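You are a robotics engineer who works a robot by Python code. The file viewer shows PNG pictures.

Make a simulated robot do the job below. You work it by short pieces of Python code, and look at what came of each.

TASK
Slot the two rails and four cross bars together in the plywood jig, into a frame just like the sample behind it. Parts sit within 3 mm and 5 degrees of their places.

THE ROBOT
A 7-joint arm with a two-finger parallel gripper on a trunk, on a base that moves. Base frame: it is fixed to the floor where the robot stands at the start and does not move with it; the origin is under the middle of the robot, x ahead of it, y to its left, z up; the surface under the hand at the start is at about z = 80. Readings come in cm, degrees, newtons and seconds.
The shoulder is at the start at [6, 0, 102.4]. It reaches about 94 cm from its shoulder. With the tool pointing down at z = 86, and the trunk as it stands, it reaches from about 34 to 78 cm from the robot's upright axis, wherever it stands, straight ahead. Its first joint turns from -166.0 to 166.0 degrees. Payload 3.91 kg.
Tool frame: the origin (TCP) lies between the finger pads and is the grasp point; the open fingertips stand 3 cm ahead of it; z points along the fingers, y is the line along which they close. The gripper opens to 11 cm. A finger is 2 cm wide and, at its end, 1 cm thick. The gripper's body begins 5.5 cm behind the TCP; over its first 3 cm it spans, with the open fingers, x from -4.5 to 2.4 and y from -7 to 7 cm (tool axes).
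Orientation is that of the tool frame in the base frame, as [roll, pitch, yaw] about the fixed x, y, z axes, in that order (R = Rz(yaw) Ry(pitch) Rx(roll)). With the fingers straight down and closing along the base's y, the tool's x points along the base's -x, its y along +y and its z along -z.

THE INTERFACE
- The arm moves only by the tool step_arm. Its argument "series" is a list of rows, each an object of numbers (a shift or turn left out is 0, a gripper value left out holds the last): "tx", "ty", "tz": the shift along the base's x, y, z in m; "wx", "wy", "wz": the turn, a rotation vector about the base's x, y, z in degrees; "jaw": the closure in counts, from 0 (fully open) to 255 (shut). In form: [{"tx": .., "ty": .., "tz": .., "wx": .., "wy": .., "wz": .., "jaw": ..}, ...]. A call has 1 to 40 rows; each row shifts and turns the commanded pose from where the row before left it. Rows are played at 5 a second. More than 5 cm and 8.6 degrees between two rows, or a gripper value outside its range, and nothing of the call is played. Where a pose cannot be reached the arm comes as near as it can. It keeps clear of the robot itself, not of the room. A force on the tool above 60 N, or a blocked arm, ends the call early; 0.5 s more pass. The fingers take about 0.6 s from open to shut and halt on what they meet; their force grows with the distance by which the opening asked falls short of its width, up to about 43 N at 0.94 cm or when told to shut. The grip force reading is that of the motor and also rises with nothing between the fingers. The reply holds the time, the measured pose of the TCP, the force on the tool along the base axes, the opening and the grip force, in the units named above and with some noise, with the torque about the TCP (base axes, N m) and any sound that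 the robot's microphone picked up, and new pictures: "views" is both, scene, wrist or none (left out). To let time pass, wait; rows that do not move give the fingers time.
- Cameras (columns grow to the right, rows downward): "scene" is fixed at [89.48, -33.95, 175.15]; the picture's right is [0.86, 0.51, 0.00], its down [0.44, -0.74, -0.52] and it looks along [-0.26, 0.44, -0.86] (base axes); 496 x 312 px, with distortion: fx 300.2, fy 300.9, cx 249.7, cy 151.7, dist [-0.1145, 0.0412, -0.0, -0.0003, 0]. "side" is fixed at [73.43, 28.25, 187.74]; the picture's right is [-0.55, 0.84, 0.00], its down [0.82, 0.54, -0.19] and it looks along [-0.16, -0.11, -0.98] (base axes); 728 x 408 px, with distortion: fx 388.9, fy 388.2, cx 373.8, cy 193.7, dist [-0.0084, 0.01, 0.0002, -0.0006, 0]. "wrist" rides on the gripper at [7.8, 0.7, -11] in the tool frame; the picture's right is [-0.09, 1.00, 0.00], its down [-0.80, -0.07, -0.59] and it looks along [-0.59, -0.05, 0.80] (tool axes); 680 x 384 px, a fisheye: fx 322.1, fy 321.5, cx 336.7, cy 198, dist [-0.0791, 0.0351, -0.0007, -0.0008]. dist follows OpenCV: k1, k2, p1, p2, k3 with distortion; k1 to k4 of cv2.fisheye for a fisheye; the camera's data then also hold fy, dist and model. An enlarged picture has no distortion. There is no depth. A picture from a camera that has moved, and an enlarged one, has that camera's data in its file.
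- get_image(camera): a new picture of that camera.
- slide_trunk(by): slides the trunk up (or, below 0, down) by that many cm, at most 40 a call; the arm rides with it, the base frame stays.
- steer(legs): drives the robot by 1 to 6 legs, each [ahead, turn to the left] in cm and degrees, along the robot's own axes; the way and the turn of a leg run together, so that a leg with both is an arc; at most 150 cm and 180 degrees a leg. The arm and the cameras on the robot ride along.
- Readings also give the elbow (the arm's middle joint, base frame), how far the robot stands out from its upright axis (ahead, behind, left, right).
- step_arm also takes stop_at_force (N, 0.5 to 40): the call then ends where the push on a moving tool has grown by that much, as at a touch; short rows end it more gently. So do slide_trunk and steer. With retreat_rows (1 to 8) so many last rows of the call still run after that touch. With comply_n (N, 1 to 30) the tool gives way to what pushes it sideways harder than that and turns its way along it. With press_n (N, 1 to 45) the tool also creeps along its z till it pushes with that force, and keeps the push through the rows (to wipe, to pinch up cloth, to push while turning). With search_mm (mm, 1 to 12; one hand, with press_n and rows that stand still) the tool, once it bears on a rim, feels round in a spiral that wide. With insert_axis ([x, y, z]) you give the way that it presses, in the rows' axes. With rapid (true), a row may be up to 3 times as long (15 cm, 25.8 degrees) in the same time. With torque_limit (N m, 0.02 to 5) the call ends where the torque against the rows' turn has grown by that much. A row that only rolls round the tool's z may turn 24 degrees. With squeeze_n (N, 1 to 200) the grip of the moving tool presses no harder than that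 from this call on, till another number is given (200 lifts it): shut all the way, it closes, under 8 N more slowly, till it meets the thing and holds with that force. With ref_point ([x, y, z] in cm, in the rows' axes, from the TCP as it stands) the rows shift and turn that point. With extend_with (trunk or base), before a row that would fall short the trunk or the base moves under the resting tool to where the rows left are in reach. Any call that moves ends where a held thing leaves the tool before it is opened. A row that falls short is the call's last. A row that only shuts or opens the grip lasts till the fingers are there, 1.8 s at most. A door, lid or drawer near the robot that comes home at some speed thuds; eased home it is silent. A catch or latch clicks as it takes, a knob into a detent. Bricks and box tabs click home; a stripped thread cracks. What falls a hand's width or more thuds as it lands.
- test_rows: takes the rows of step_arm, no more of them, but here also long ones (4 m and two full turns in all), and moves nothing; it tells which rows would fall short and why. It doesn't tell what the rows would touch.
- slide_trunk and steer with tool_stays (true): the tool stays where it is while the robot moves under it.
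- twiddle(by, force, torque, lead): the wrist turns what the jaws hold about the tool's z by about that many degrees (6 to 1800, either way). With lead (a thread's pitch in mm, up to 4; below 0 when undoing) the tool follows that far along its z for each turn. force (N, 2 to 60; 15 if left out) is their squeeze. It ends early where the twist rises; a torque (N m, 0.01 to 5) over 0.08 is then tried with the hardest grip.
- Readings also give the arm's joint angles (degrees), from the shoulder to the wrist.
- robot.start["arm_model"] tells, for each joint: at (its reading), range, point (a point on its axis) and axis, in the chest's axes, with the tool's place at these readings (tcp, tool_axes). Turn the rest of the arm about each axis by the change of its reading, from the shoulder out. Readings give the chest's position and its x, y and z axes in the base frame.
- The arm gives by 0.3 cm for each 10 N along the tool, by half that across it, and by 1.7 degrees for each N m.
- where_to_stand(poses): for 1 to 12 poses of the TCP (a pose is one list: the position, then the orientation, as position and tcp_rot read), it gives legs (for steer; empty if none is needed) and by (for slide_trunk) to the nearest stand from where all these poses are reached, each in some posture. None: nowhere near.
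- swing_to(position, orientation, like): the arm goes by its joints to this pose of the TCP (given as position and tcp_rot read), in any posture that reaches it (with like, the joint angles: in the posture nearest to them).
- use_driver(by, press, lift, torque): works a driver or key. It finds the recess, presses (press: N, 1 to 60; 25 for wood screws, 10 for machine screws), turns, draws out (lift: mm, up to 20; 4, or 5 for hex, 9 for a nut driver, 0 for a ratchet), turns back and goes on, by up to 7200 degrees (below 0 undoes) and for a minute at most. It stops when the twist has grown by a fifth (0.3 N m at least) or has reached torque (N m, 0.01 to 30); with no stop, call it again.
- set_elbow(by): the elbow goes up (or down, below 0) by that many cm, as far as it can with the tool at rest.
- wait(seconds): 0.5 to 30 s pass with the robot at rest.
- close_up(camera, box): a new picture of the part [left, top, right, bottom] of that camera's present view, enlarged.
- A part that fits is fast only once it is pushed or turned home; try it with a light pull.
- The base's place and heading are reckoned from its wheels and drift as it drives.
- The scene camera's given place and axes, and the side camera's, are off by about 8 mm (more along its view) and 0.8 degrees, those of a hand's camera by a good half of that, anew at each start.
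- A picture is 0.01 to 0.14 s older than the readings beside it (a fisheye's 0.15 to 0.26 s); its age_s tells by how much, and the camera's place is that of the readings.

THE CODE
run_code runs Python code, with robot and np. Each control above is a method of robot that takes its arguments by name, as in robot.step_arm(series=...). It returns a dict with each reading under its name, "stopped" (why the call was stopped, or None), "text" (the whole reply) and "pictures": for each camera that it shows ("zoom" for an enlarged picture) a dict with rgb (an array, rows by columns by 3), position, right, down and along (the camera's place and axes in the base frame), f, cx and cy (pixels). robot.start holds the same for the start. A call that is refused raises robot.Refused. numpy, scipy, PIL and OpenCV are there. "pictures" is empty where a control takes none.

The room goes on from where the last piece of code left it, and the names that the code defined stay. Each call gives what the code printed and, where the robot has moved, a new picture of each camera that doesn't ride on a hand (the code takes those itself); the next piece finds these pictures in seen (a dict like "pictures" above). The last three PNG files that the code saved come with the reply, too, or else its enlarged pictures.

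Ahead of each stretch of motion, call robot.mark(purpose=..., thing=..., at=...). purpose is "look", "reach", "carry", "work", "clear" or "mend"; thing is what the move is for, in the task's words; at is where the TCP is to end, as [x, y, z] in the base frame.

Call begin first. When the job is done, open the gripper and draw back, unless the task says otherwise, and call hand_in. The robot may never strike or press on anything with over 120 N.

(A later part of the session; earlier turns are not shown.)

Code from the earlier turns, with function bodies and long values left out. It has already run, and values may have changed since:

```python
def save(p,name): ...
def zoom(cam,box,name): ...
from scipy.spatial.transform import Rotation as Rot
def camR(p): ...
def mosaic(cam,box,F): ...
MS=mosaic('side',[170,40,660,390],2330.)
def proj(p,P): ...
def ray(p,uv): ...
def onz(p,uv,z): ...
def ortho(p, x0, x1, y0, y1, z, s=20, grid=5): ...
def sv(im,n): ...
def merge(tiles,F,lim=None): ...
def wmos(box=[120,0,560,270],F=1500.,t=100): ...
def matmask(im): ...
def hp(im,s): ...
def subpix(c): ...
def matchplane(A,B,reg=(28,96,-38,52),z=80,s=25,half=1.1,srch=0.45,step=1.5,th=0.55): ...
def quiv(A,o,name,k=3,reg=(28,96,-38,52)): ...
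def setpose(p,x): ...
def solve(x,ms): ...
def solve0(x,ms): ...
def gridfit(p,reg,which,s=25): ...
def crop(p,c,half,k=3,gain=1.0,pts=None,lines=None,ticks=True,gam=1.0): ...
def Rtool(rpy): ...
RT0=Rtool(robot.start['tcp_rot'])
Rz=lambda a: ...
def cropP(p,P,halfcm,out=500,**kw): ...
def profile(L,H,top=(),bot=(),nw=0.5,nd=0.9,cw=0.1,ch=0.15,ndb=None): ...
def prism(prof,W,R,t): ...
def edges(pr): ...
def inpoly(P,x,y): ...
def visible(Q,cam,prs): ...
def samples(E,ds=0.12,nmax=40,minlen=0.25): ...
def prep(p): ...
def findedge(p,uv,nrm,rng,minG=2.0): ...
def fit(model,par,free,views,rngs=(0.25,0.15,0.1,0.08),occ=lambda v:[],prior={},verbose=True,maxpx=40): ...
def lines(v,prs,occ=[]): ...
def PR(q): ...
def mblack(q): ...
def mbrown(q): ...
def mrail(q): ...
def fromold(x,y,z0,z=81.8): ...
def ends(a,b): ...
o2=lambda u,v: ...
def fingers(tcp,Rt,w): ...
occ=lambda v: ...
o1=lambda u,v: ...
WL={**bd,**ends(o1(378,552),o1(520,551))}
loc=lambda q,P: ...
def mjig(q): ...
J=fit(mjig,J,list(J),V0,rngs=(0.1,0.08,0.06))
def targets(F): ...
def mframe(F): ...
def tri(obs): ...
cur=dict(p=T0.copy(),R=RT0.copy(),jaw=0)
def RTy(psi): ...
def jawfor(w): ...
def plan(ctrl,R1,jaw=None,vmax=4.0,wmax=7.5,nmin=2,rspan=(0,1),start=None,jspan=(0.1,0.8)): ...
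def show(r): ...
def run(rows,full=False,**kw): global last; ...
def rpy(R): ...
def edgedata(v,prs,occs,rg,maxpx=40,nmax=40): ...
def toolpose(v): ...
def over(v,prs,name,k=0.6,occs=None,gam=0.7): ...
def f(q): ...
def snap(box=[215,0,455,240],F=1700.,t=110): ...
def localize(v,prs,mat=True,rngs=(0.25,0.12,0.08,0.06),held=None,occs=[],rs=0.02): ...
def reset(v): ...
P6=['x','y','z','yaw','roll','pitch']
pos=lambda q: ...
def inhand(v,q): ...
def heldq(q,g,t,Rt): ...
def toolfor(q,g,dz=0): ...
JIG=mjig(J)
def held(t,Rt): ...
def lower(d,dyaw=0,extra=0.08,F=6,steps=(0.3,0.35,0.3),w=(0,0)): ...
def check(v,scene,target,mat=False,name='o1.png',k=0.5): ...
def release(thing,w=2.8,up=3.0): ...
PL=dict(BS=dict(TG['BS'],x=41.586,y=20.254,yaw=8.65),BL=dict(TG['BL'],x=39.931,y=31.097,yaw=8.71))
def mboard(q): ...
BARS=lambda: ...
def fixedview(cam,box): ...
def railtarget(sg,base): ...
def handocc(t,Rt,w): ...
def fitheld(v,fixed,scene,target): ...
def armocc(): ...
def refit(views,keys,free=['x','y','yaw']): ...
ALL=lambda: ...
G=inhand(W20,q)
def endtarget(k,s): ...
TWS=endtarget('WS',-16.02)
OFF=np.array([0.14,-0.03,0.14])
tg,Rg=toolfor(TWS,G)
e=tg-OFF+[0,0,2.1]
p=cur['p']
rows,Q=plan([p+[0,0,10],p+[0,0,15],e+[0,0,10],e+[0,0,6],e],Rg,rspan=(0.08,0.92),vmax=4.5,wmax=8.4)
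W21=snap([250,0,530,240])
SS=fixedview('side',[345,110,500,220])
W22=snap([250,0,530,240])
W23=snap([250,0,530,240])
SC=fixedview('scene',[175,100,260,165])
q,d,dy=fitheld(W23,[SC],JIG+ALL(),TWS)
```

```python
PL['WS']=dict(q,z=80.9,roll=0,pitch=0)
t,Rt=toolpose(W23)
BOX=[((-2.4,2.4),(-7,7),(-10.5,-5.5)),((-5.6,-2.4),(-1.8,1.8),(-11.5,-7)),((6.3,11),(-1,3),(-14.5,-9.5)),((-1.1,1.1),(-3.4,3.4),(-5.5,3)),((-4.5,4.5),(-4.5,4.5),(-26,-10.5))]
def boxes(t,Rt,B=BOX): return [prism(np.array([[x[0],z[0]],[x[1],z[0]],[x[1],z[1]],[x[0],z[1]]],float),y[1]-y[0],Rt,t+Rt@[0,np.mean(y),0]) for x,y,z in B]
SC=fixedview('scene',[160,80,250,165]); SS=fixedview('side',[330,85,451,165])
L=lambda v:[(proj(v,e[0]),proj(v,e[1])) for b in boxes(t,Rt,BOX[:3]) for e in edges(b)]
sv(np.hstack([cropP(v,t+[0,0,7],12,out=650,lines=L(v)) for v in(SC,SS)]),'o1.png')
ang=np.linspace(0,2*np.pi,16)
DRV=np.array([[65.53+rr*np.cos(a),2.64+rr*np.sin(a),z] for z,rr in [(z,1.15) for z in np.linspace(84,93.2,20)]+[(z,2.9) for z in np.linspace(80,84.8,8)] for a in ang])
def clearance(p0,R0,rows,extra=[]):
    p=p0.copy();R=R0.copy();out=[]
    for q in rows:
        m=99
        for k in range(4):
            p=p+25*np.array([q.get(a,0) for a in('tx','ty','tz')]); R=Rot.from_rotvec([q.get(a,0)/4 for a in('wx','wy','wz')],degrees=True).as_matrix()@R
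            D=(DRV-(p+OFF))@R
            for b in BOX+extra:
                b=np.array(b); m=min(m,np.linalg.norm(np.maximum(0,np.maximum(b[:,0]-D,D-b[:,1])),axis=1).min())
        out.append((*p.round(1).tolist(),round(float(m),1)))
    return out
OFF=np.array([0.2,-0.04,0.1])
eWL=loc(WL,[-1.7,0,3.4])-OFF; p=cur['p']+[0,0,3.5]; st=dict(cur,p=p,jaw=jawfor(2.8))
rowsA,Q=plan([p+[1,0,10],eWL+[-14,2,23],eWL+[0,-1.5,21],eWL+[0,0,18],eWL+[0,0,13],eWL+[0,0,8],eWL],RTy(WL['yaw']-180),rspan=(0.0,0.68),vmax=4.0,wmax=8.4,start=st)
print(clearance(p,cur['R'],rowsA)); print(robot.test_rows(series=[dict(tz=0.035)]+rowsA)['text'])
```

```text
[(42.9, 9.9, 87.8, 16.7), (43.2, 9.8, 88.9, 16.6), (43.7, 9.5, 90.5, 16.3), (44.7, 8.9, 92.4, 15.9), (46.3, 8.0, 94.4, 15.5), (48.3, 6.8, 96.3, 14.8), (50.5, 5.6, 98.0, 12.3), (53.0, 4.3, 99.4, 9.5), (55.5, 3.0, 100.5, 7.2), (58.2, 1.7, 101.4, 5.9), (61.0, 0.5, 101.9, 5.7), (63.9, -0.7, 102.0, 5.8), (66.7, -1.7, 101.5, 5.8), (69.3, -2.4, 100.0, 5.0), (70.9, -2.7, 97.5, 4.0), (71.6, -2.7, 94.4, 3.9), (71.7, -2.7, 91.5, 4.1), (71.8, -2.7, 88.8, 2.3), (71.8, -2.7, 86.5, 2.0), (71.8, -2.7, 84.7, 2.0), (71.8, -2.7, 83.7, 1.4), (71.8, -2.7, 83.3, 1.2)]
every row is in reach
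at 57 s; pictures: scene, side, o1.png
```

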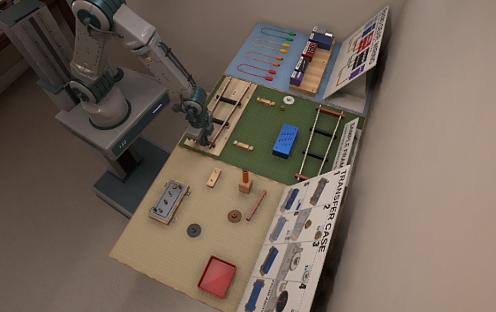

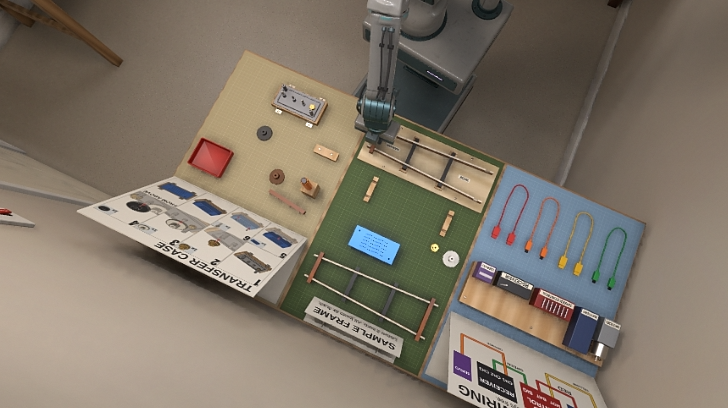

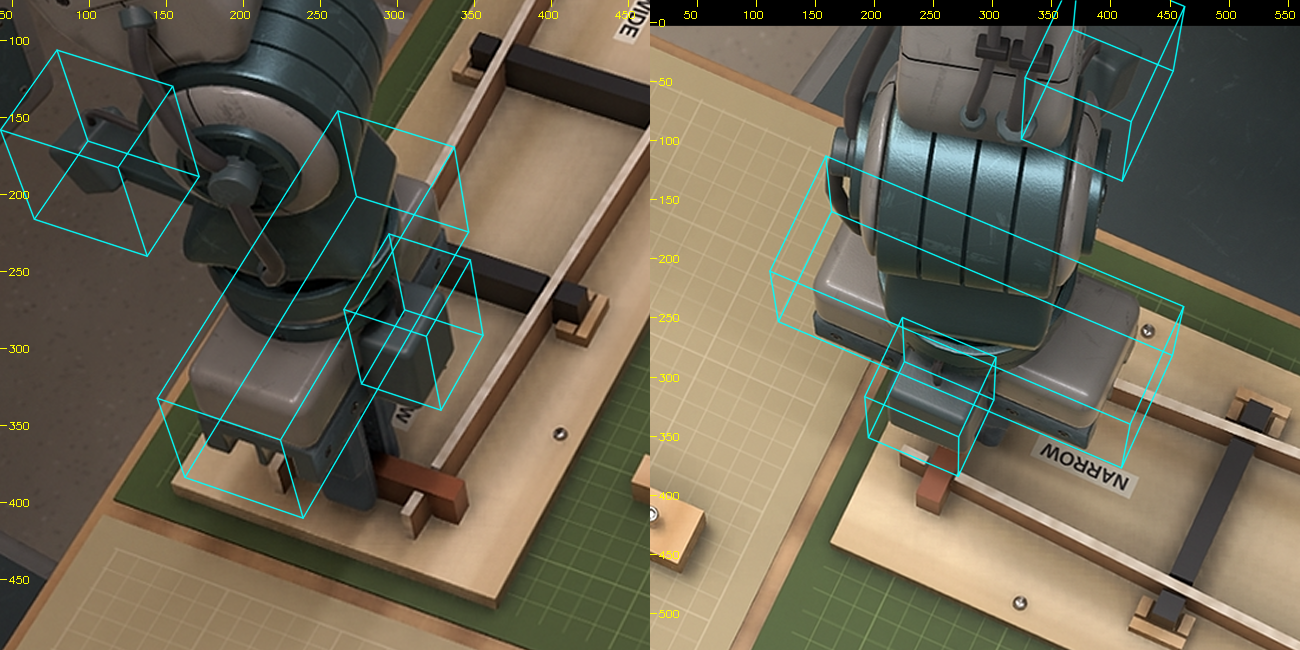

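```python
r=release('short brown cross bar',w=2.8,up=3.5)
robot.mark(purpose='reach',thing='long brown cross bar',at=eWL.round(2).tolist())
r=run(rowsA+[{}])
W24=snap([190,0,455,240])
WL2=dict(WL,yaw=WL['yaw']-180)
reset(W24); localize(W24,mbrown(WL2)); g=inhand(W24,WL2); over(W24,mbrown(WL2),'o1.png',k=0.4)
```

```text
stopped None | time_s 59.1 | position [42.96, 9.86, 87.37] | tcp_rot [179.9, 0.0, -170.6] | contact_force [0.5, 0.6, -0.1] | moment [-0.01, -0.01, 0.0] | gripper_width 2.81 | grip_force 0.1 | joint angles [-5.3, 21.7, 11.0, 128.6, -7.9, 30.2, 13.0] | chest position [0.08, 0.02, 102.22]
EXTRA {"joints allow a turn about the tool's z of": [230.0, -240.0]}
cmd [42.904  9.911 87.447] err [ 0.056 -0.051 -0.077] [0.09 0.3  0.27]
stopped None | time_s 63.8 | position [71.83, -2.69, 83.22] | tcp_rot [-180.0, 0.0, 91.0] | contact_force [-0.7, -0.1, 0.2] | moment [-0.03, 0.0, -0.02] | gripper_width 2.81 | grip_force 0.0 | joint angles [-2.6, 58.3, -9.8, 64.3, 9.8, 58.1, 81.1] | chest position [0.08, 0.02, 102.23]
EXTRA {"joints allow a turn about the tool's z of": [110.0, -280.0]}
cmd [71.761 -2.687 83.3  ] err [ 0.069 -0.003 -0.08 ] [-0.    0.   -0.17]
n mat 22 edges 222 rms 0.47 sd [0.005 0.005 0.006 0.019 0.018 0.011]
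tool(model) [71.952 -2.799 83.54 ] [0.06, 0.0, -88.87]  - reading [ 0.122 -0.109  0.32 ] [-0.01  0.02 -0.  ]  - cmd [ 0.191 -0.113  0.24 ] [ 0.   -0.06 -0.04]
in hand [1.772 0.005 3.54 ] [-0.06, -0.0, 0.04]
at 64 s; pictures: scene, side, o1.png
```

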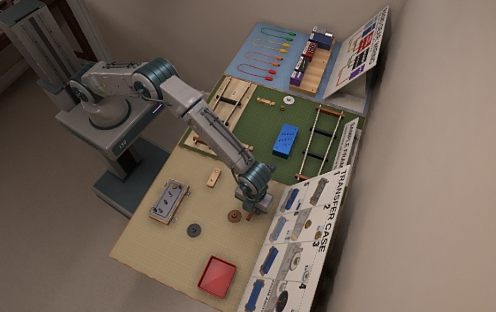

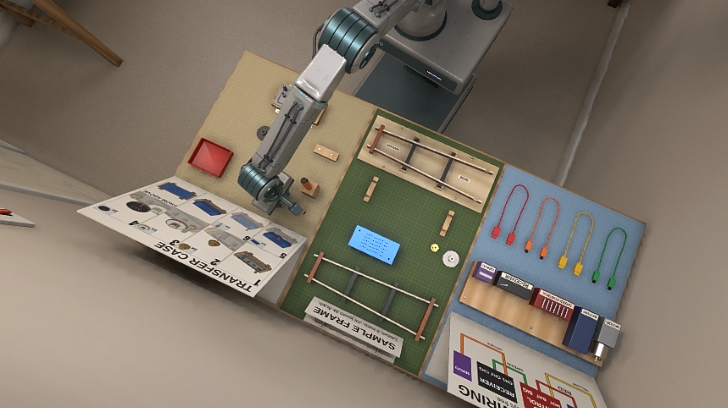

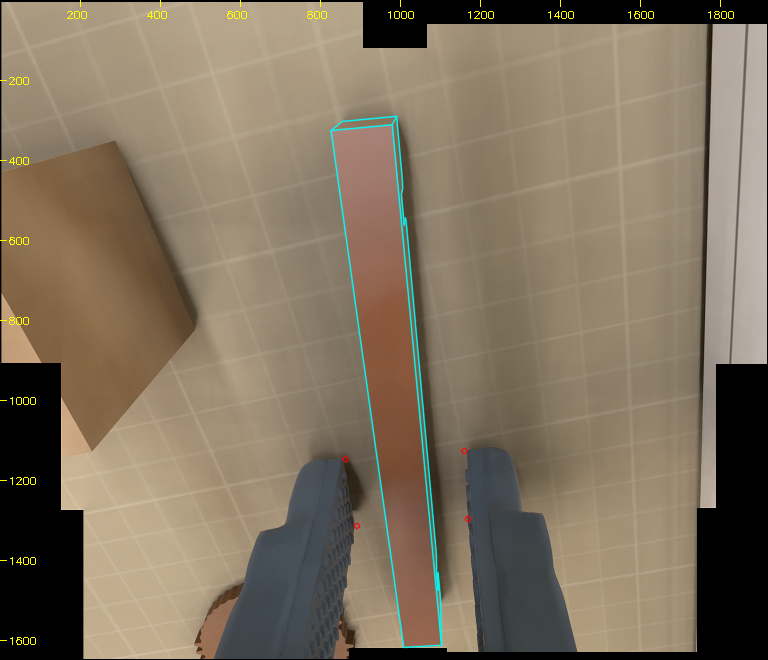

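```python
r=run([dict(jaw=255)])
W25=snap([190,0,455,240])
reset(W25); localize(W25,[])
q=fit(mbrown,dict(WL2,roll=0,pitch=0),P6,[W25],occ=occ,rngs=(0.12,0.06,0.04),prior=dict(z=(80,0.01),roll=(0,0.2),pitch=(0,0.1)))
G=inhand(W25,q); MODEL,PART=mbrown,WL2
SS=fixedview('side',[345,110,500,220]); SC=fixedview('scene',[180,70,275,165]); t,Rt=toolpose(W25)
SS['occ']=[]; SC['occ']=[armocc()]
refit([SS,SC],['BS','BL','WS']); refit([SS,SC],['Rn','Rf'],P6)
TWL=endtarget('WL',16.02)
sv(cropP(SS,pos(J),(21,14),out=1200,lines=lines(SS,ALL())),'o2.png')
G['R']=RT0.T@Rot.from_euler('y',0.03,degrees=True).as_matrix()
OFF=np.array([0.15,0.0,0.12])
tg,Rg=toolfor(TWL,G)
e=tg-OFF+[0,0,2.1]; p=cur['p']
rowsB,Q=plan([p+[0,0,9],p+[0,0,15],p+[0,2,20],p+[-3,14,21],e+[4,-6,11],e+[0,0,8],e+[0,0,5],e],Rg,rspan=(0.2,0.92),vmax=4.8,wmax=8.4)
print(clearance(p,cur['R'],rowsB,[((-4.1,7.7),(-.5,.5),(1.6,3.5))])); print(robot.test_rows(series=rowsB)['text'])
```

```text
stopped None | time_s 65.0 | position [71.86, -2.74, 83.22] | tcp_rot [-180.0, 0.0, 91.0] | contact_force [-0.8, 0.1, 0.2] | moment [0.02, 0.01, 0.04] | gripper_width 0.92 | grip_force 27.6 | joint angles [-2.6, 58.3, -9.8, 64.2, 9.8, 58.1, 81.0] | chest position [0.08, 0.02, 102.23]
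EXTRA {'mean force': [0.04, 0.05, -0.03], "joints allow a turn about the tool's z of": [110.0, -280.0]}
cmd [71.761 -2.687 83.3  ] err [ 0.099 -0.053 -0.08 ] [-0.    0.   -0.17]
n mat 21 edges 0 rms 0.25 sd [0.007 0.006 0.007 0.02  0.02  0.015]
tool(model) [71.948 -2.777 83.396] [0.08, -0.01, -88.87]  - reading [ 0.088 -0.037  0.176] [-0.    0.   -0.01]  - cmd [ 0.187 -0.09   0.096] [-0.01 -0.08 -0.03]
x=71.907(0.003) y=-1.080(0.003) z=80.005(0.010) yaw=-88.755(0.034) roll=0.101(0.097) pitch=0.032(0.086) | n [143] rms 0.36
in hand [ 1.697 -0.012  3.39 ] [0.02, 0.04, 0.11]
BS x=41.633(0.004) y=20.260(0.002) yaw=8.900(0.042) | n [262] rms 0.69
   off (jig frame) [0.064 0.    0.   ] 0.135
BL x=39.950(0.003) y=31.128(0.002) yaw=8.742(0.032) | n [264, 243] rms 0.56
   off (jig frame) [ 0.056 -0.003  0.   ] -0.023
WS x=43.174(0.005) y=9.866(0.003) yaw=9.368(0.047) | n [197] rms 0.48
   off (jig frame) [ 0.003 -0.008  0.   ] 0.603
Rn x=37.136(0.007) y=25.086(0.004) z=80.888(0.022) yaw=101.194(0.035) roll=-0.193(0.104) pitch=-0.167(0.101) | n [350, 157] rms 0.46
   off (jig frame) [ 0.055 -0.045 -0.012] -0.174
Rf x=44.462(0.005) y=26.284(0.004) z=80.893(0.018) yaw=95.972(0.025) roll=-0.032(0.099) pitch=-0.081(0.087) | n [343, 185] rms 0.43
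   off (jig frame) [ 0.078  0.023 -0.007] -0.19
WL span 8.885 bar 8.84 off [ 0.115 -0.01 ] 0.42
[(71.8, -2.7, 83.8, 1.2), (71.8, -2.7, 85.5, 1.9), (71.8, -2.6, 88.0, 1.9), (71.7, -2.3, 91.4, 2.2), (71.3, -1.2, 95.1, 2.5), (69.9, 1.6, 98.0, 1.3), (67.8, 5.2, 99.5, 2.3), (65.5, 8.9, 100.0, 3.2), (63.0, 12.6, 100.1, 4.1), (60.5, 16.1, 99.9, 7.0), (57.9, 19.6, 99.4, 10.8), (55.2, 23.1, 98.8, 14.9), (52.5, 26.5, 98.1, 19.1), (49.8, 29.9, 97.1, 23.5), (47.1, 33.1, 96.0, 26.6), (44.5, 36.3, 94.6, 29.7), (42.2, 39.0, 92.9, 32.9), (40.6, 41.0, 90.8, 35.6), (40.0, 41.7, 88.4, 37.3), (39.9, 41.8, 86.8, 37.2), (39.9, 41.8, 86.3, 37.1)]
every row is in reach
at 65 s; pictures: scene, side, o2.png
```

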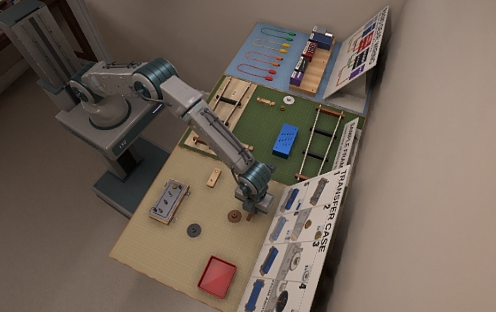

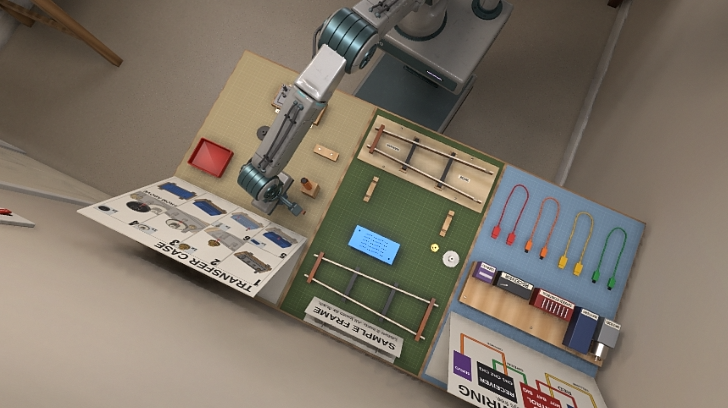

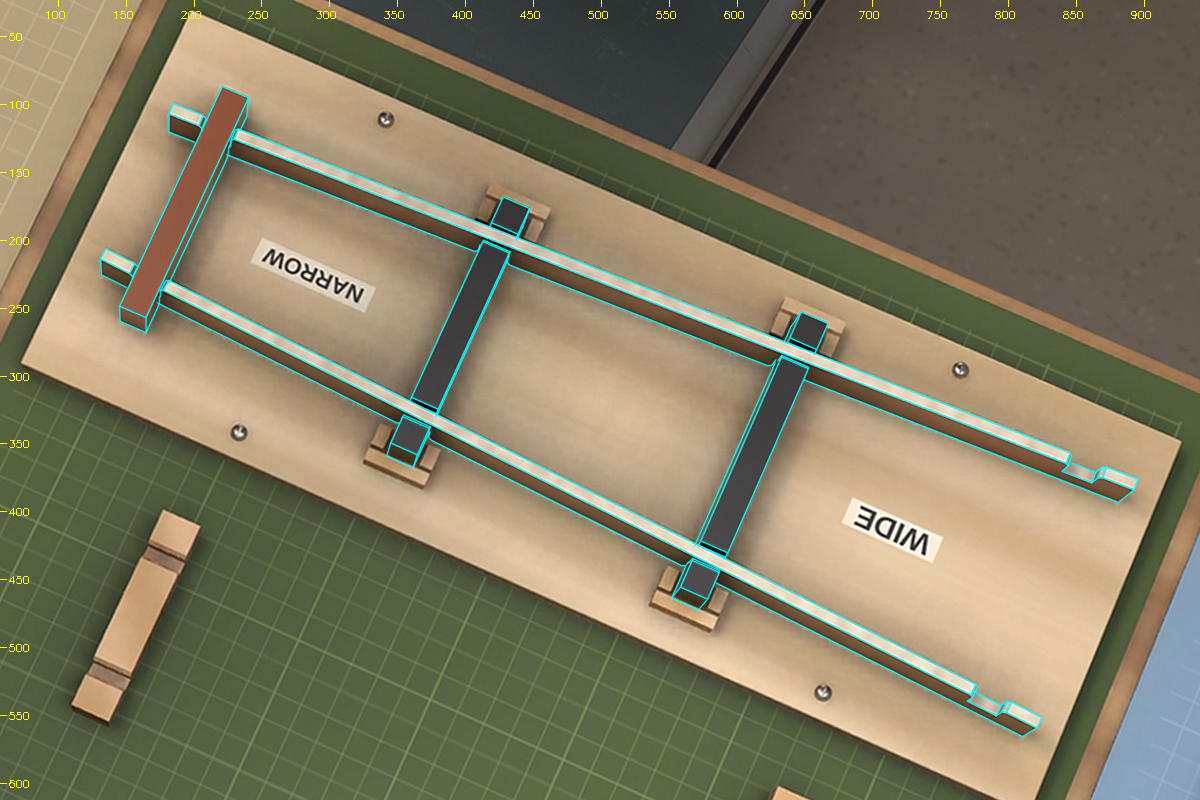

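```python
rowsB,Q=plan([p+[0,0,9],p+[0,-1,16],p+[0,-1,22],p+[1,4,25],p+[-6,24,22],e+[3,-4,11],e+[0,0,8],e+[0,0,5],e],Rg,rspan=(0.26,0.95),vmax=4.8,wmax=8.4)
cl=clearance(p,cur['R'],rowsB,[((-4.1,7.7),(-.5,.5),(1.6,3.5))]); print(cl); tr=robot.test_rows(series=rowsB)['text']; print(tr)
assert min(c[3] for c in cl[4:])>2.8 and 'every row is in reach' in tr
robot.mark(purpose='carry',thing='long brown cross bar',at=(tg-OFF).round(2).tolist())
r=run(rowsB+[{},{}])
W26=snap([110,0,400,240])
SS=fixedview('side',[420,150,541,218]); SC=fixedview('scene',[210,55,292,107])
reset(W26); localize(W26,JIG+ALL(),mat=False,held=held)
q,d,dy=fitheld(W26,[],JIG+ALL(),TWL)
over(W26,mbrown(q)+JIG+ALL(),'o1.png',k=0.45)
sv(np.hstack([cropP(v,pos(TWL)+[0,0,2],7,out=550,lines=lines(v,mbrown(q))) for v in(SS,SC)]),'o2.png')
```

```text
[(71.8, -2.7, 83.8, 1.2), (71.8, -2.7, 85.4, 1.9), (71.8, -2.8, 87.9, 2.0), (71.8, -2.9, 91.3, 2.4), (71.7, -2.7, 95.2, 4.0), (71.3, -1.3, 99.3, 3.6), (70.1, 1.9, 102.1, 4.4), (68.2, 5.9, 103.2, 6.3), (66.0, 9.8, 103.4, 6.8), (63.6, 13.6, 103.1, 7.4), (61.1, 17.3, 102.5, 9.5), (58.5, 20.9, 101.7, 12.6), (55.8, 24.4, 100.8, 16.4), (53.0, 27.8, 99.6, 20.4), (50.2, 31.1, 98.4, 24.6), (47.3, 34.3, 96.9, 28.0), (44.5, 37.2, 95.2, 30.9), (42.1, 39.6, 93.2, 33.7), (40.5, 41.2, 90.8, 36.2), (40.0, 41.7, 88.4, 37.5), (39.9, 41.8, 86.8, 37.2), (39.9, 41.8, 86.3, 37.1)]
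every row is in reach
stopped None | time_s 69.9 | position [39.98, 41.87, 86.27] | tcp_rot [-179.8, 0.1, -171.1] | contact_force [0.5, -0.1, -0.7] | moment [0.01, 0.02, -0.02] | gripper_width 0.92 | grip_force 27.7 | joint angles [-41.4, 40.0, 13.3, 97.0, -12.5, 44.5, 51.7] | chest position [0.06, 0.16, 102.44]
EXTRA {'mean force': [0.04, -0.3, -0.12], "joints allow a turn about the tool's z of": [170.0, -260.0]}
cmd [39.931 41.789 86.271] err [ 0.049  0.081 -0.001] [-0.19 -0.1  -0.28]
n mat 0 edges 674 rms 0.59 sd [0.004 0.006 0.005 0.018 0.014 0.009]
tool(model) [40.122 41.873 86.382] [-0.15, -0.06, 8.96]  - reading [0.142 0.003 0.112] [ 0.01  0.02 -0.08]  - cmd [0.19  0.084 0.111] [-0.14 -0.05 -0.22]
pred [38.452 41.589 82.99 ] 8.962 -0.03
x=38.448(0.004) y=41.596(0.003) z=83.041(0.025) yaw=8.967(0.036) roll=-0.108(0.108) pitch=-0.023(0.158) | n [146] rms 0.39
in hand [ 1.7   -0.005  3.34 ] [0.04, 0.04, 0.01]
to go [-0.038 -0.089 -2.141] 0.215
at 70 s; pictures: scene, side, o1.png, o2.png
```

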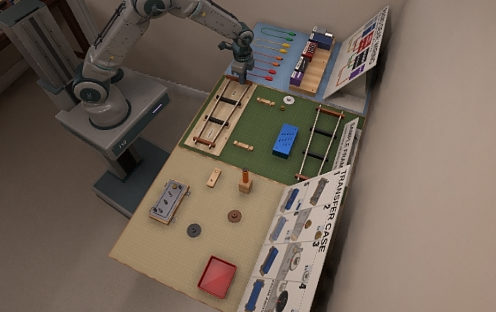

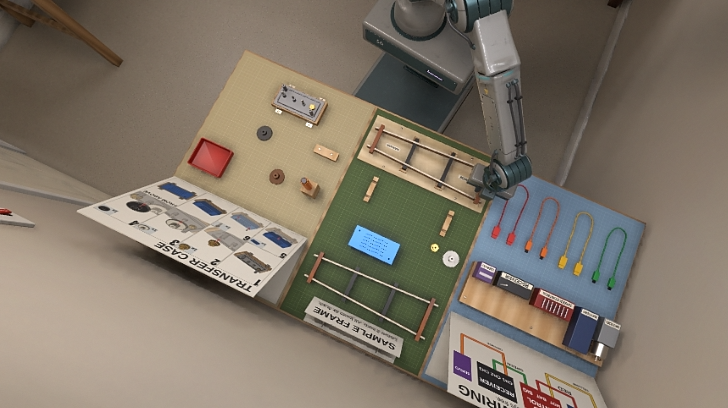

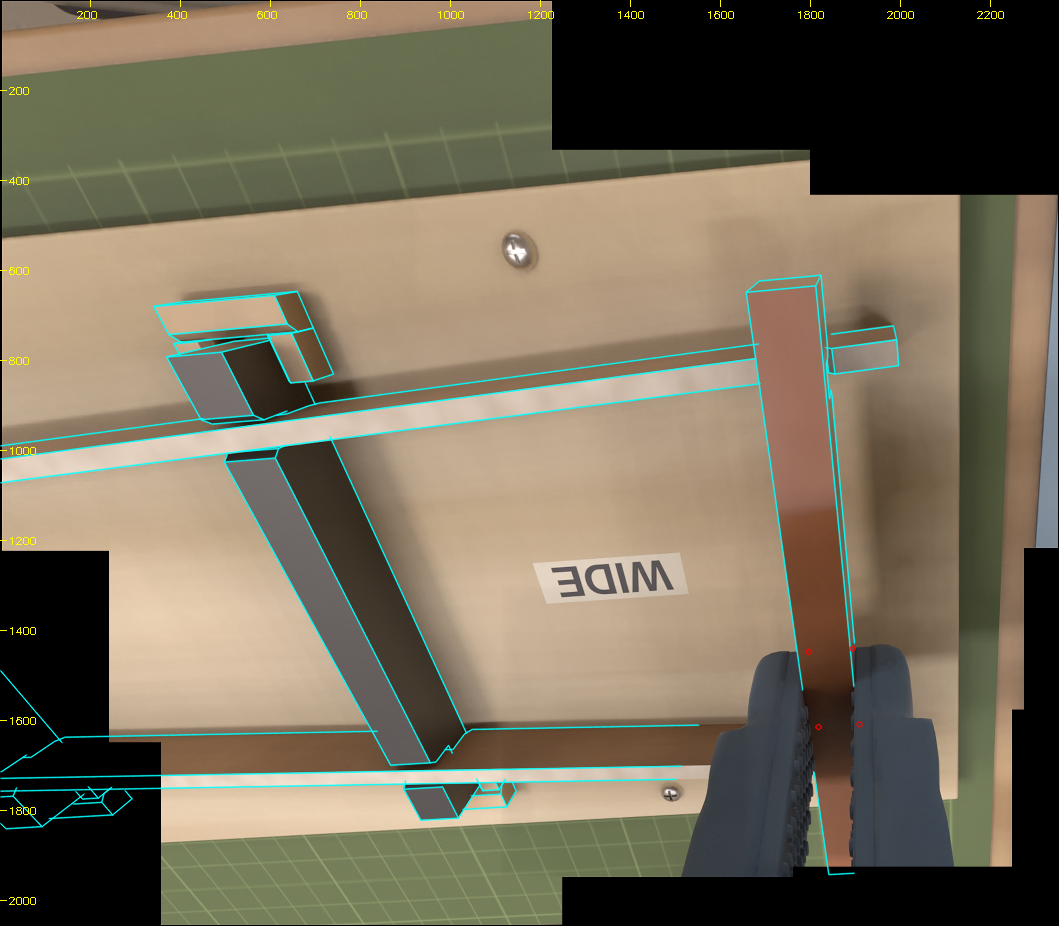

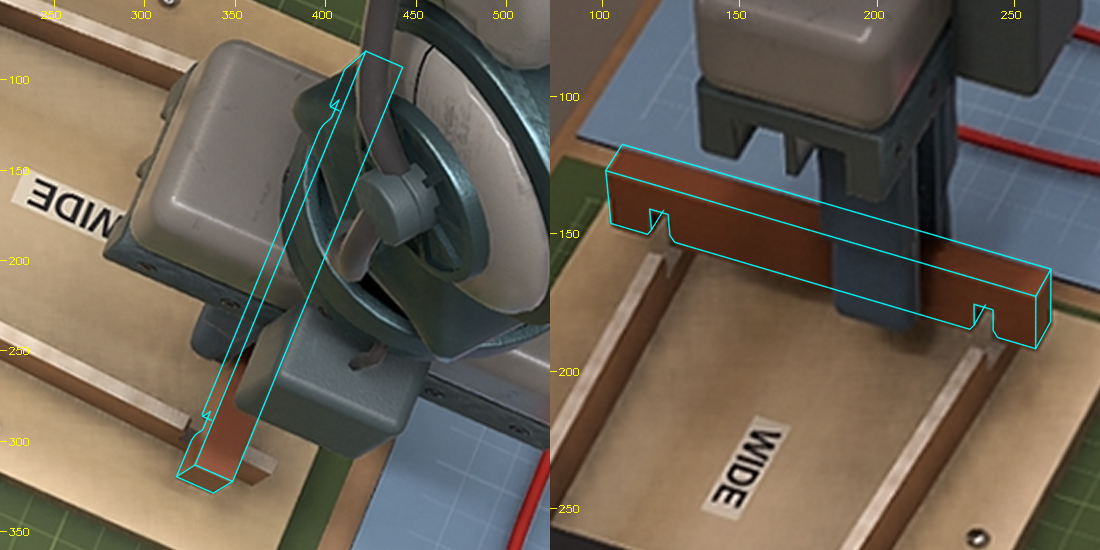

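```python
r=run([dict(tx=-0.0003,ty=-0.0007,wz=0.1,tz=-0.0025),dict(tz=-0.004),dict(tz=-0.0035),dict(tz=-0.0025),dict(tz=-0.0025),dict(tz=-0.0025),dict(tz=-0.002),dict(tz=-0.002),dict(tz=-0.0015),{},{}],stop_at_force=9)
W27=snap([110,0,400,240])
SC=fixedview('scene',[210,55,292,107])
reset(W27); localize(W27,JIG+BARS(),mat=False,held=held,occs=mrail(PL['Rn'])+mrail(PL['Rf']))
q,d,dy=fitheld(W27,[SC],JIG+ALL(),TWL)
over(W27,mbrown(q)+JIG+ALL(),'o1.png',k=0.35)
sv(cropP(SC,pos(TWL)+[0,0,2],7,out=650),'o2.png')
```

```text
stopped None | time_s 72.3 | position [40.05, 41.78, 84.15] | tcp_rot [-179.9, -0.2, -170.6] | contact_force [0.1, 0.4, 2.9] | moment [-0.01, 0.1, -0.02] | gripper_width 0.92 | grip_force 27.3 | joint angles [-41.6, 42.0, 12.9, 97.4, -12.9, 42.2, 51.5] | chest position [0.04, 0.14, 102.44]
EXTRA {'mean force': [-0.28, 0.08, 3.96], "joints allow a turn about the tool's z of": [170.0, -260.0]}
cmd [39.901 41.719 83.971] err [0.149 0.061 0.179] [-0.14  0.21  0.12]
n mat 0 edges 355 rms 0.73 sd [0.006 0.007 0.007 0.02  0.018 0.016]
tool(model) [40.267 41.654 84.11 ] [-0.03, 0.04, 9.46]  - reading [ 0.217 -0.126 -0.04 ] [ 0.   -0.02 -0.02]  - cmd [ 0.366 -0.066  0.138] [-0.04  0.06  0.18]
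pred [38.593 41.361 80.72 ] 9.464 0.069
x=38.593(0.004) y=41.360(0.003) z=80.663(0.015) yaw=9.376(0.034) roll=0.115(0.109) pitch=0.203(0.141) | n [135, 105] rms 0.69
in hand [ 1.697 -0.013  3.448] [0.14, 0.16, -0.09]
to go [-0.184  0.147  0.237] -0.194
at 72 s; pictures: scene, side, o1.png, o2.png
```

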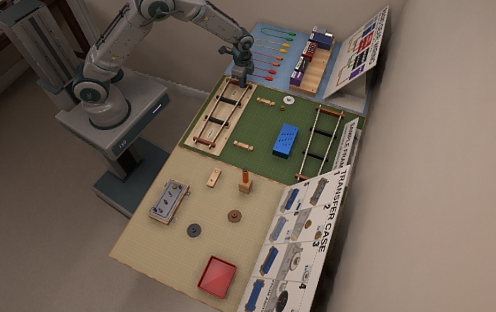

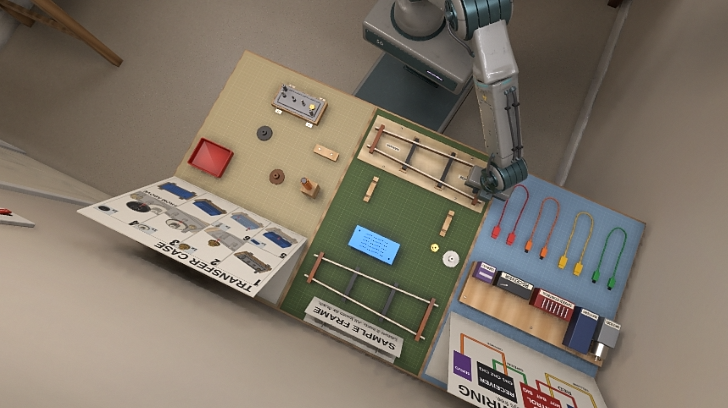

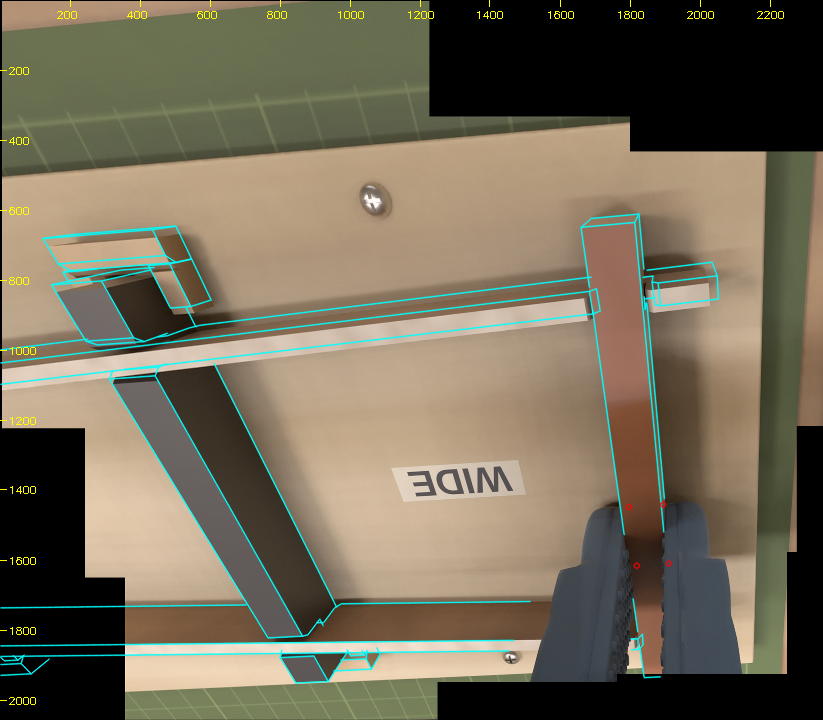

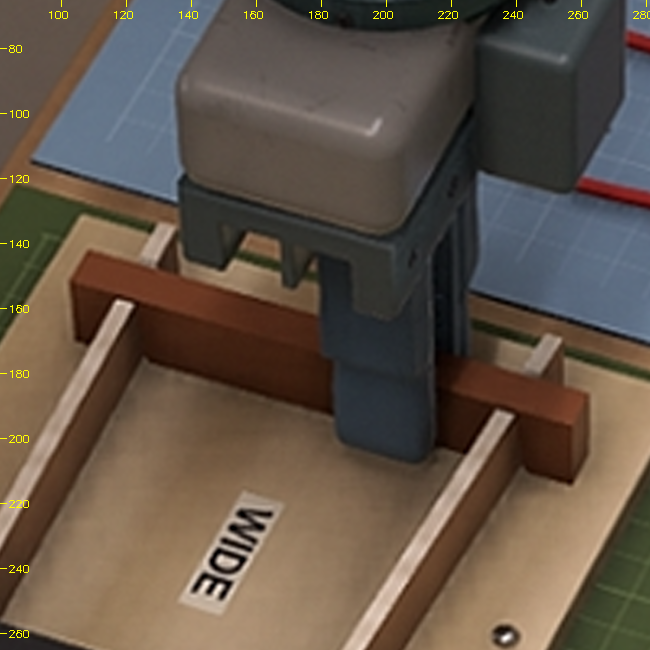

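```python
reset(W27); W27['position']=W27['position']+(toolfor(TWL,G)[0]-toolpose(W27)[0])
localize(W27,JIG+ALL(),mat=False,held=held,rngs=(0.15,0.1,0.06))
q,d,dy=fitheld(W27,[SC],JIG+ALL(),TWL)
over(W27,mbrown(q)+JIG+ALL(),'o1.png',k=0.35)
```

```text
n mat 0 edges 650 rms 0.62 sd [0.004 0.005 0.005 0.018 0.015 0.009]
tool(model) [40.101 41.782 84.287] [-0.03, 0.03, 9.44]  - reading [0.051 0.002 0.137] [ 0.   -0.03 -0.05]  - cmd [0.199 0.062 0.315] [-0.04  0.05  0.16]
pred [38.427 41.489 80.897] 9.442 0.06
x=38.433(0.003) y=41.495(0.003) z=80.877(0.006) yaw=9.427(0.029) roll=0.095(0.104) pitch=0.030(0.080) | n [142, 132] rms 0.39
in hand [ 1.69  -0.008  3.41 ] [0.12, -0.0, -0.02]
to go [-0.024  0.012  0.023] -0.245
at 72 s; pictures: o1.png
```

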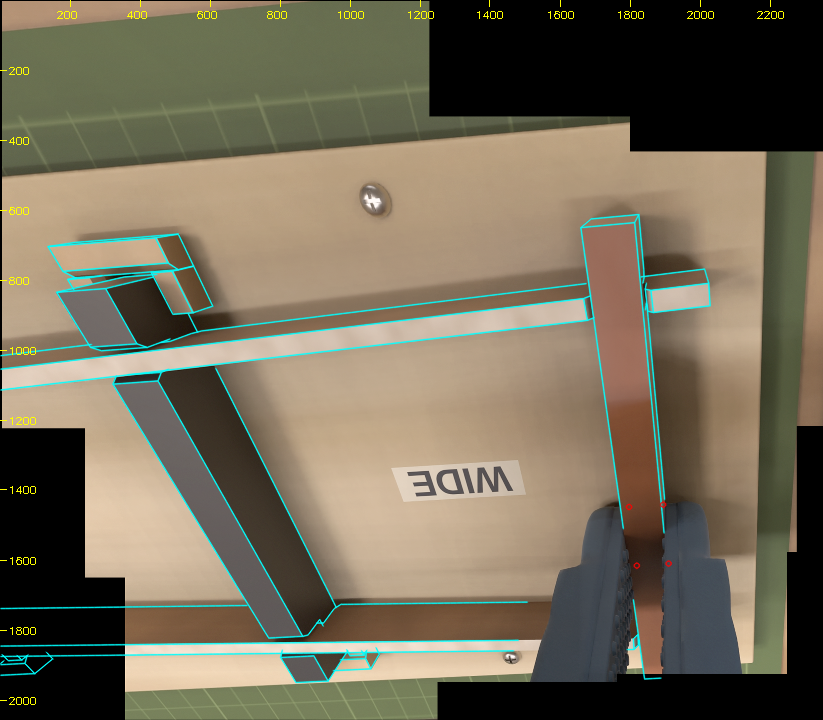

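```python
PL['WL']=dict(q,z=80.9,roll=0,pitch=0)
p=cur['p']; e=p+[-2,2,20]
robot.mark(purpose='clear',thing='long brown cross bar',at=e.round(2).tolist())
rows,Q=plan([p+[0,0,8],p+[0,0,13],e],cur['R'],jaw=0,start=dict(cur,jaw=jawfor(2.8)),jspan=(0.2,0.95))
r=run([dict(jaw=jawfor(2.8))]+rows)
SS=fixedview('side',[170,40,660,390]); SC=fixedview('scene',[175,65,280,170]); SS['occ']=[]; SC['occ']=[]
refit([SS,SC],list(PL),P6)
sv(ortho(SS,28,88,2,54,82.2,22,0),'o1.png')
sv(cropP(SC,pos(J)+[0,0,1],17,out=900),'o2.png')
a=ortho(MS,25,100,-40,85,80,10,0).astype(np.float32); b=ortho(SS,25,100,-40,85,80,10,0).astype(np.float32)
sv(np.clip(abs(a-b)*3+b*0.2,0,255).astype(np.uint8),'o3.png')
```

```text
stopped None | time_s 74.6 | position [37.82, 43.8, 104.04] | tcp_rot [-180.0, 0.2, -170.6] | contact_force [0.0, -0.6, 0.4] | moment [0.02, 0.02, 0.02] | gripper_width 10.82 | grip_force 0.0 | joint angles [-42.5, 27.2, 16.2, 86.5, -8.1, 67.2, 50.7] | chest position [0.05, 0.17, 102.44]
EXTRA {"joints allow a turn about the tool's z of": [130.0, -260.0]}
cmd [ 37.901  43.719 103.971] err [-0.081  0.081  0.069] [ 0.03 -0.17  0.12]
BS x=41.631(0.004) y=20.202(0.005) z=80.916(0.006) yaw=8.893(0.035) roll=-0.764(0.164) pitch=0.076(0.088) | n [263, 239] rms 0.54
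   off (jig frame) [ 0.053 -0.057  0.016] 0.128
BL x=39.949(0.004) y=31.102(0.004) z=80.898(0.006) yaw=8.921(0.035) roll=-0.270(0.155) pitch=0.073(0.079) | n [257, 244] rms 0.55
   off (jig frame) [ 0.051 -0.028 -0.002] 0.156
Rn x=37.145(0.004) y=25.066(0.003) z=80.898(0.011) yaw=101.181(0.013) roll=-0.130(0.093) pitch=-0.098(0.034) | n [320, 294] rms 0.40
   off (jig frame) [ 0.061 -0.066 -0.002] -0.187
Rf x=44.450(0.004) y=26.281(0.004) z=80.883(0.010) yaw=95.969(0.012) roll=-0.076(0.092) pitch=-0.101(0.034) | n [300, 293] rms 0.41
   off (jig frame) [ 0.065  0.021 -0.017] -0.193
WS x=43.158(0.004) y=9.861(0.004) z=80.865(0.006) yaw=9.419(0.037) roll=0.030(0.146) pitch=0.265(0.110) | n [195, 198] rms 0.38
   off (jig frame) [-0.013 -0.01  -0.035] 0.654
WL x=38.446(0.005) y=41.473(0.003) z=80.915(0.006) yaw=9.563(0.032) roll=-0.166(0.135) pitch=0.175(0.081) | n [206, 201] rms 0.38
   off (jig frame) [ 0.147 -0.049  0.015] 0.798
at 75 s; pictures: scene, side, o1.png, o2.png, o3.png
```

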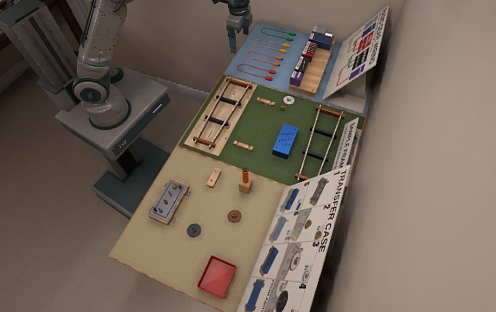

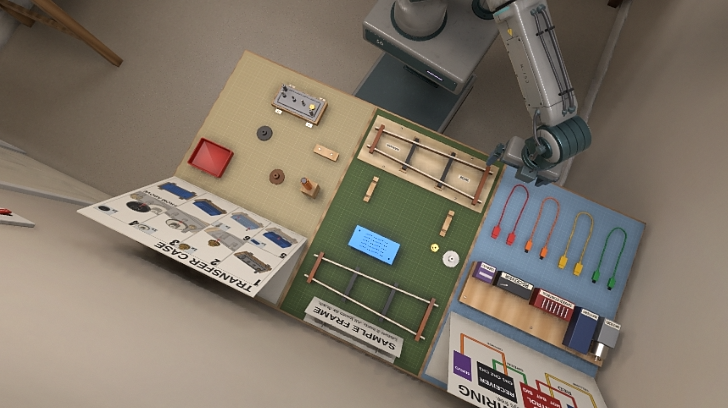

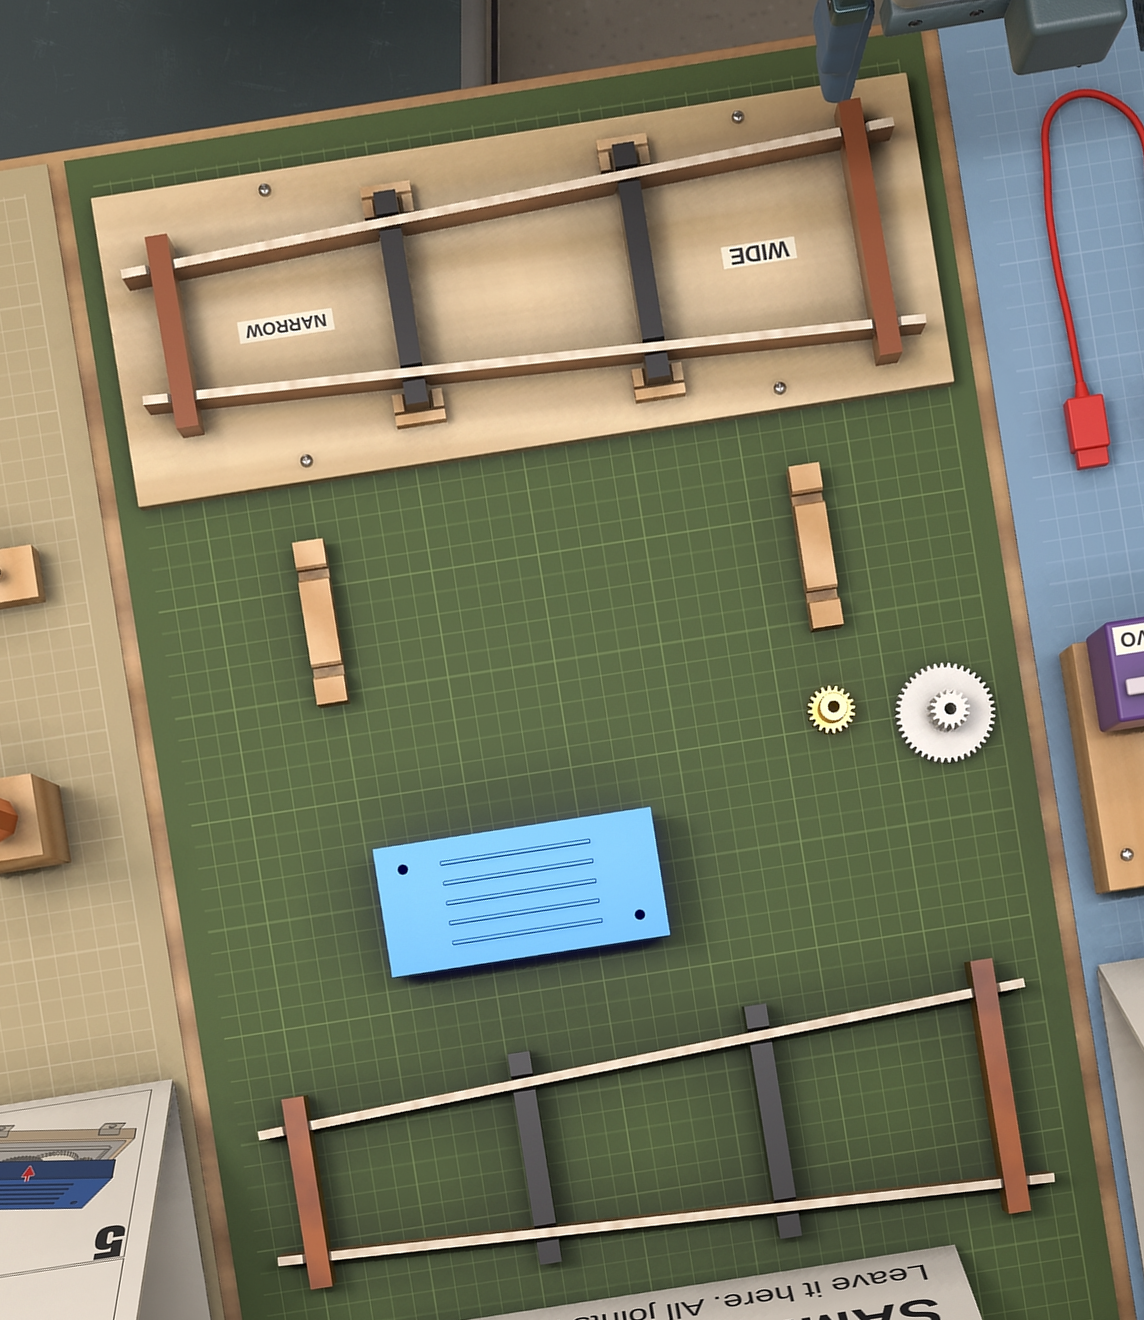

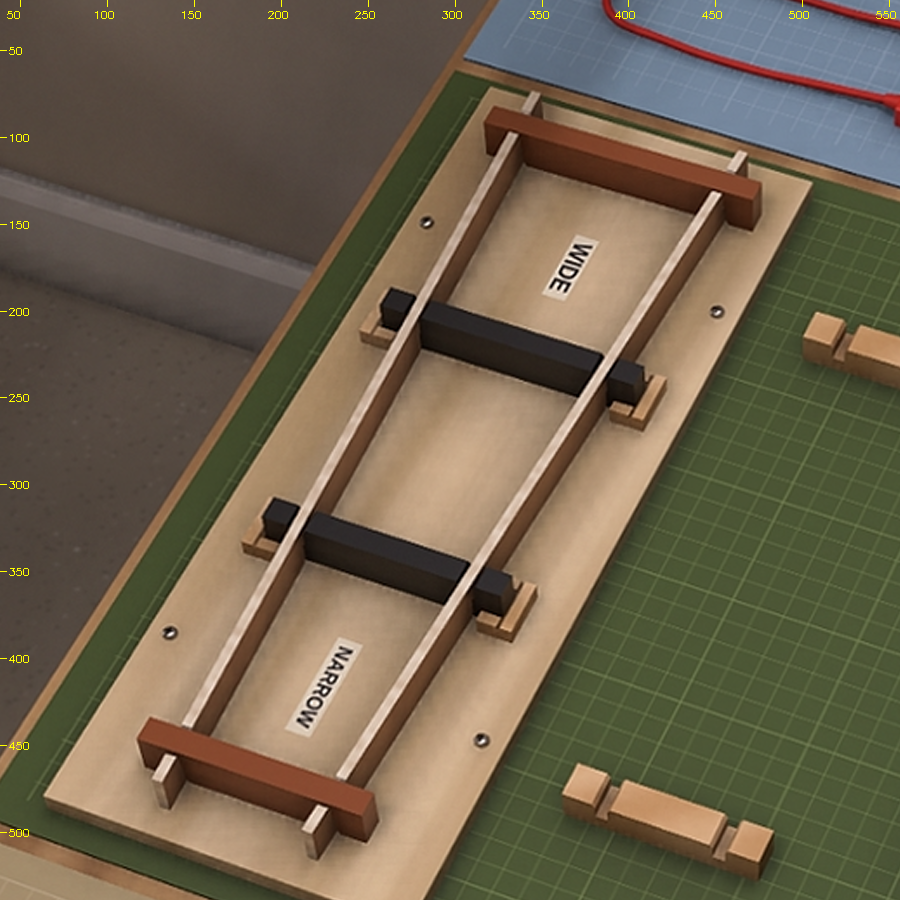

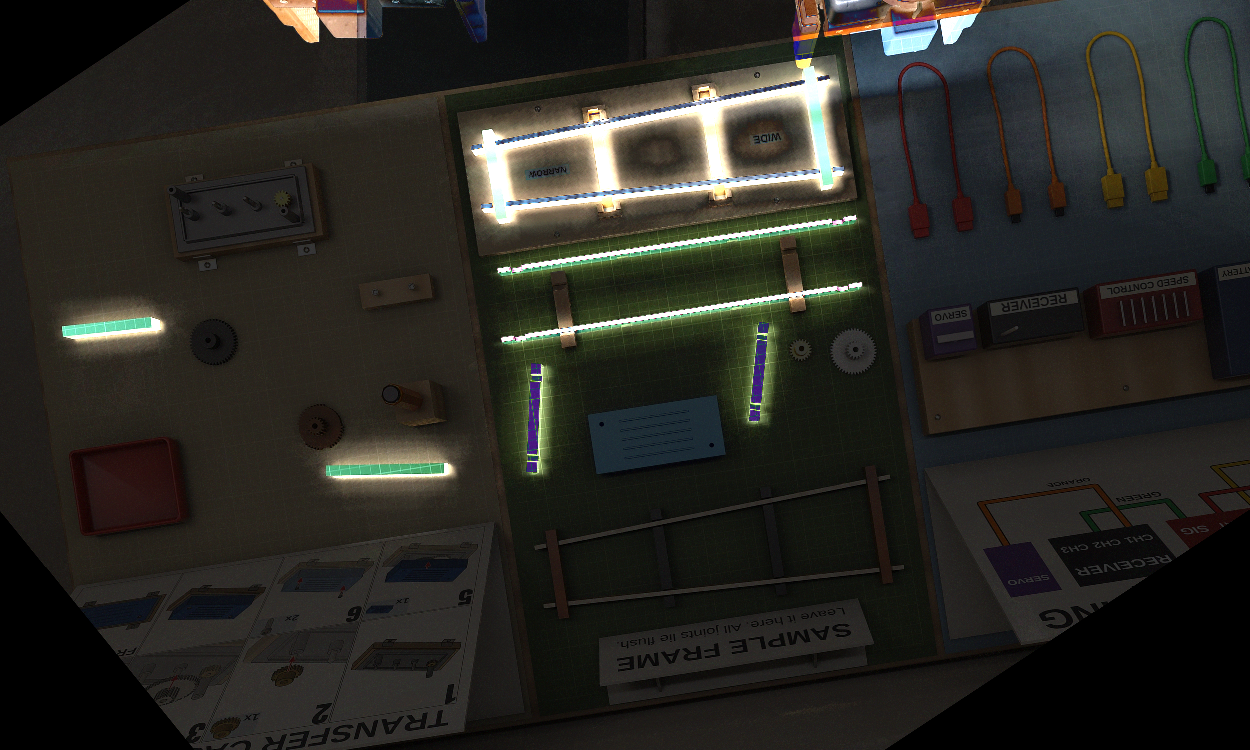

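Request:
hand_in()

```text
Handed in.
```

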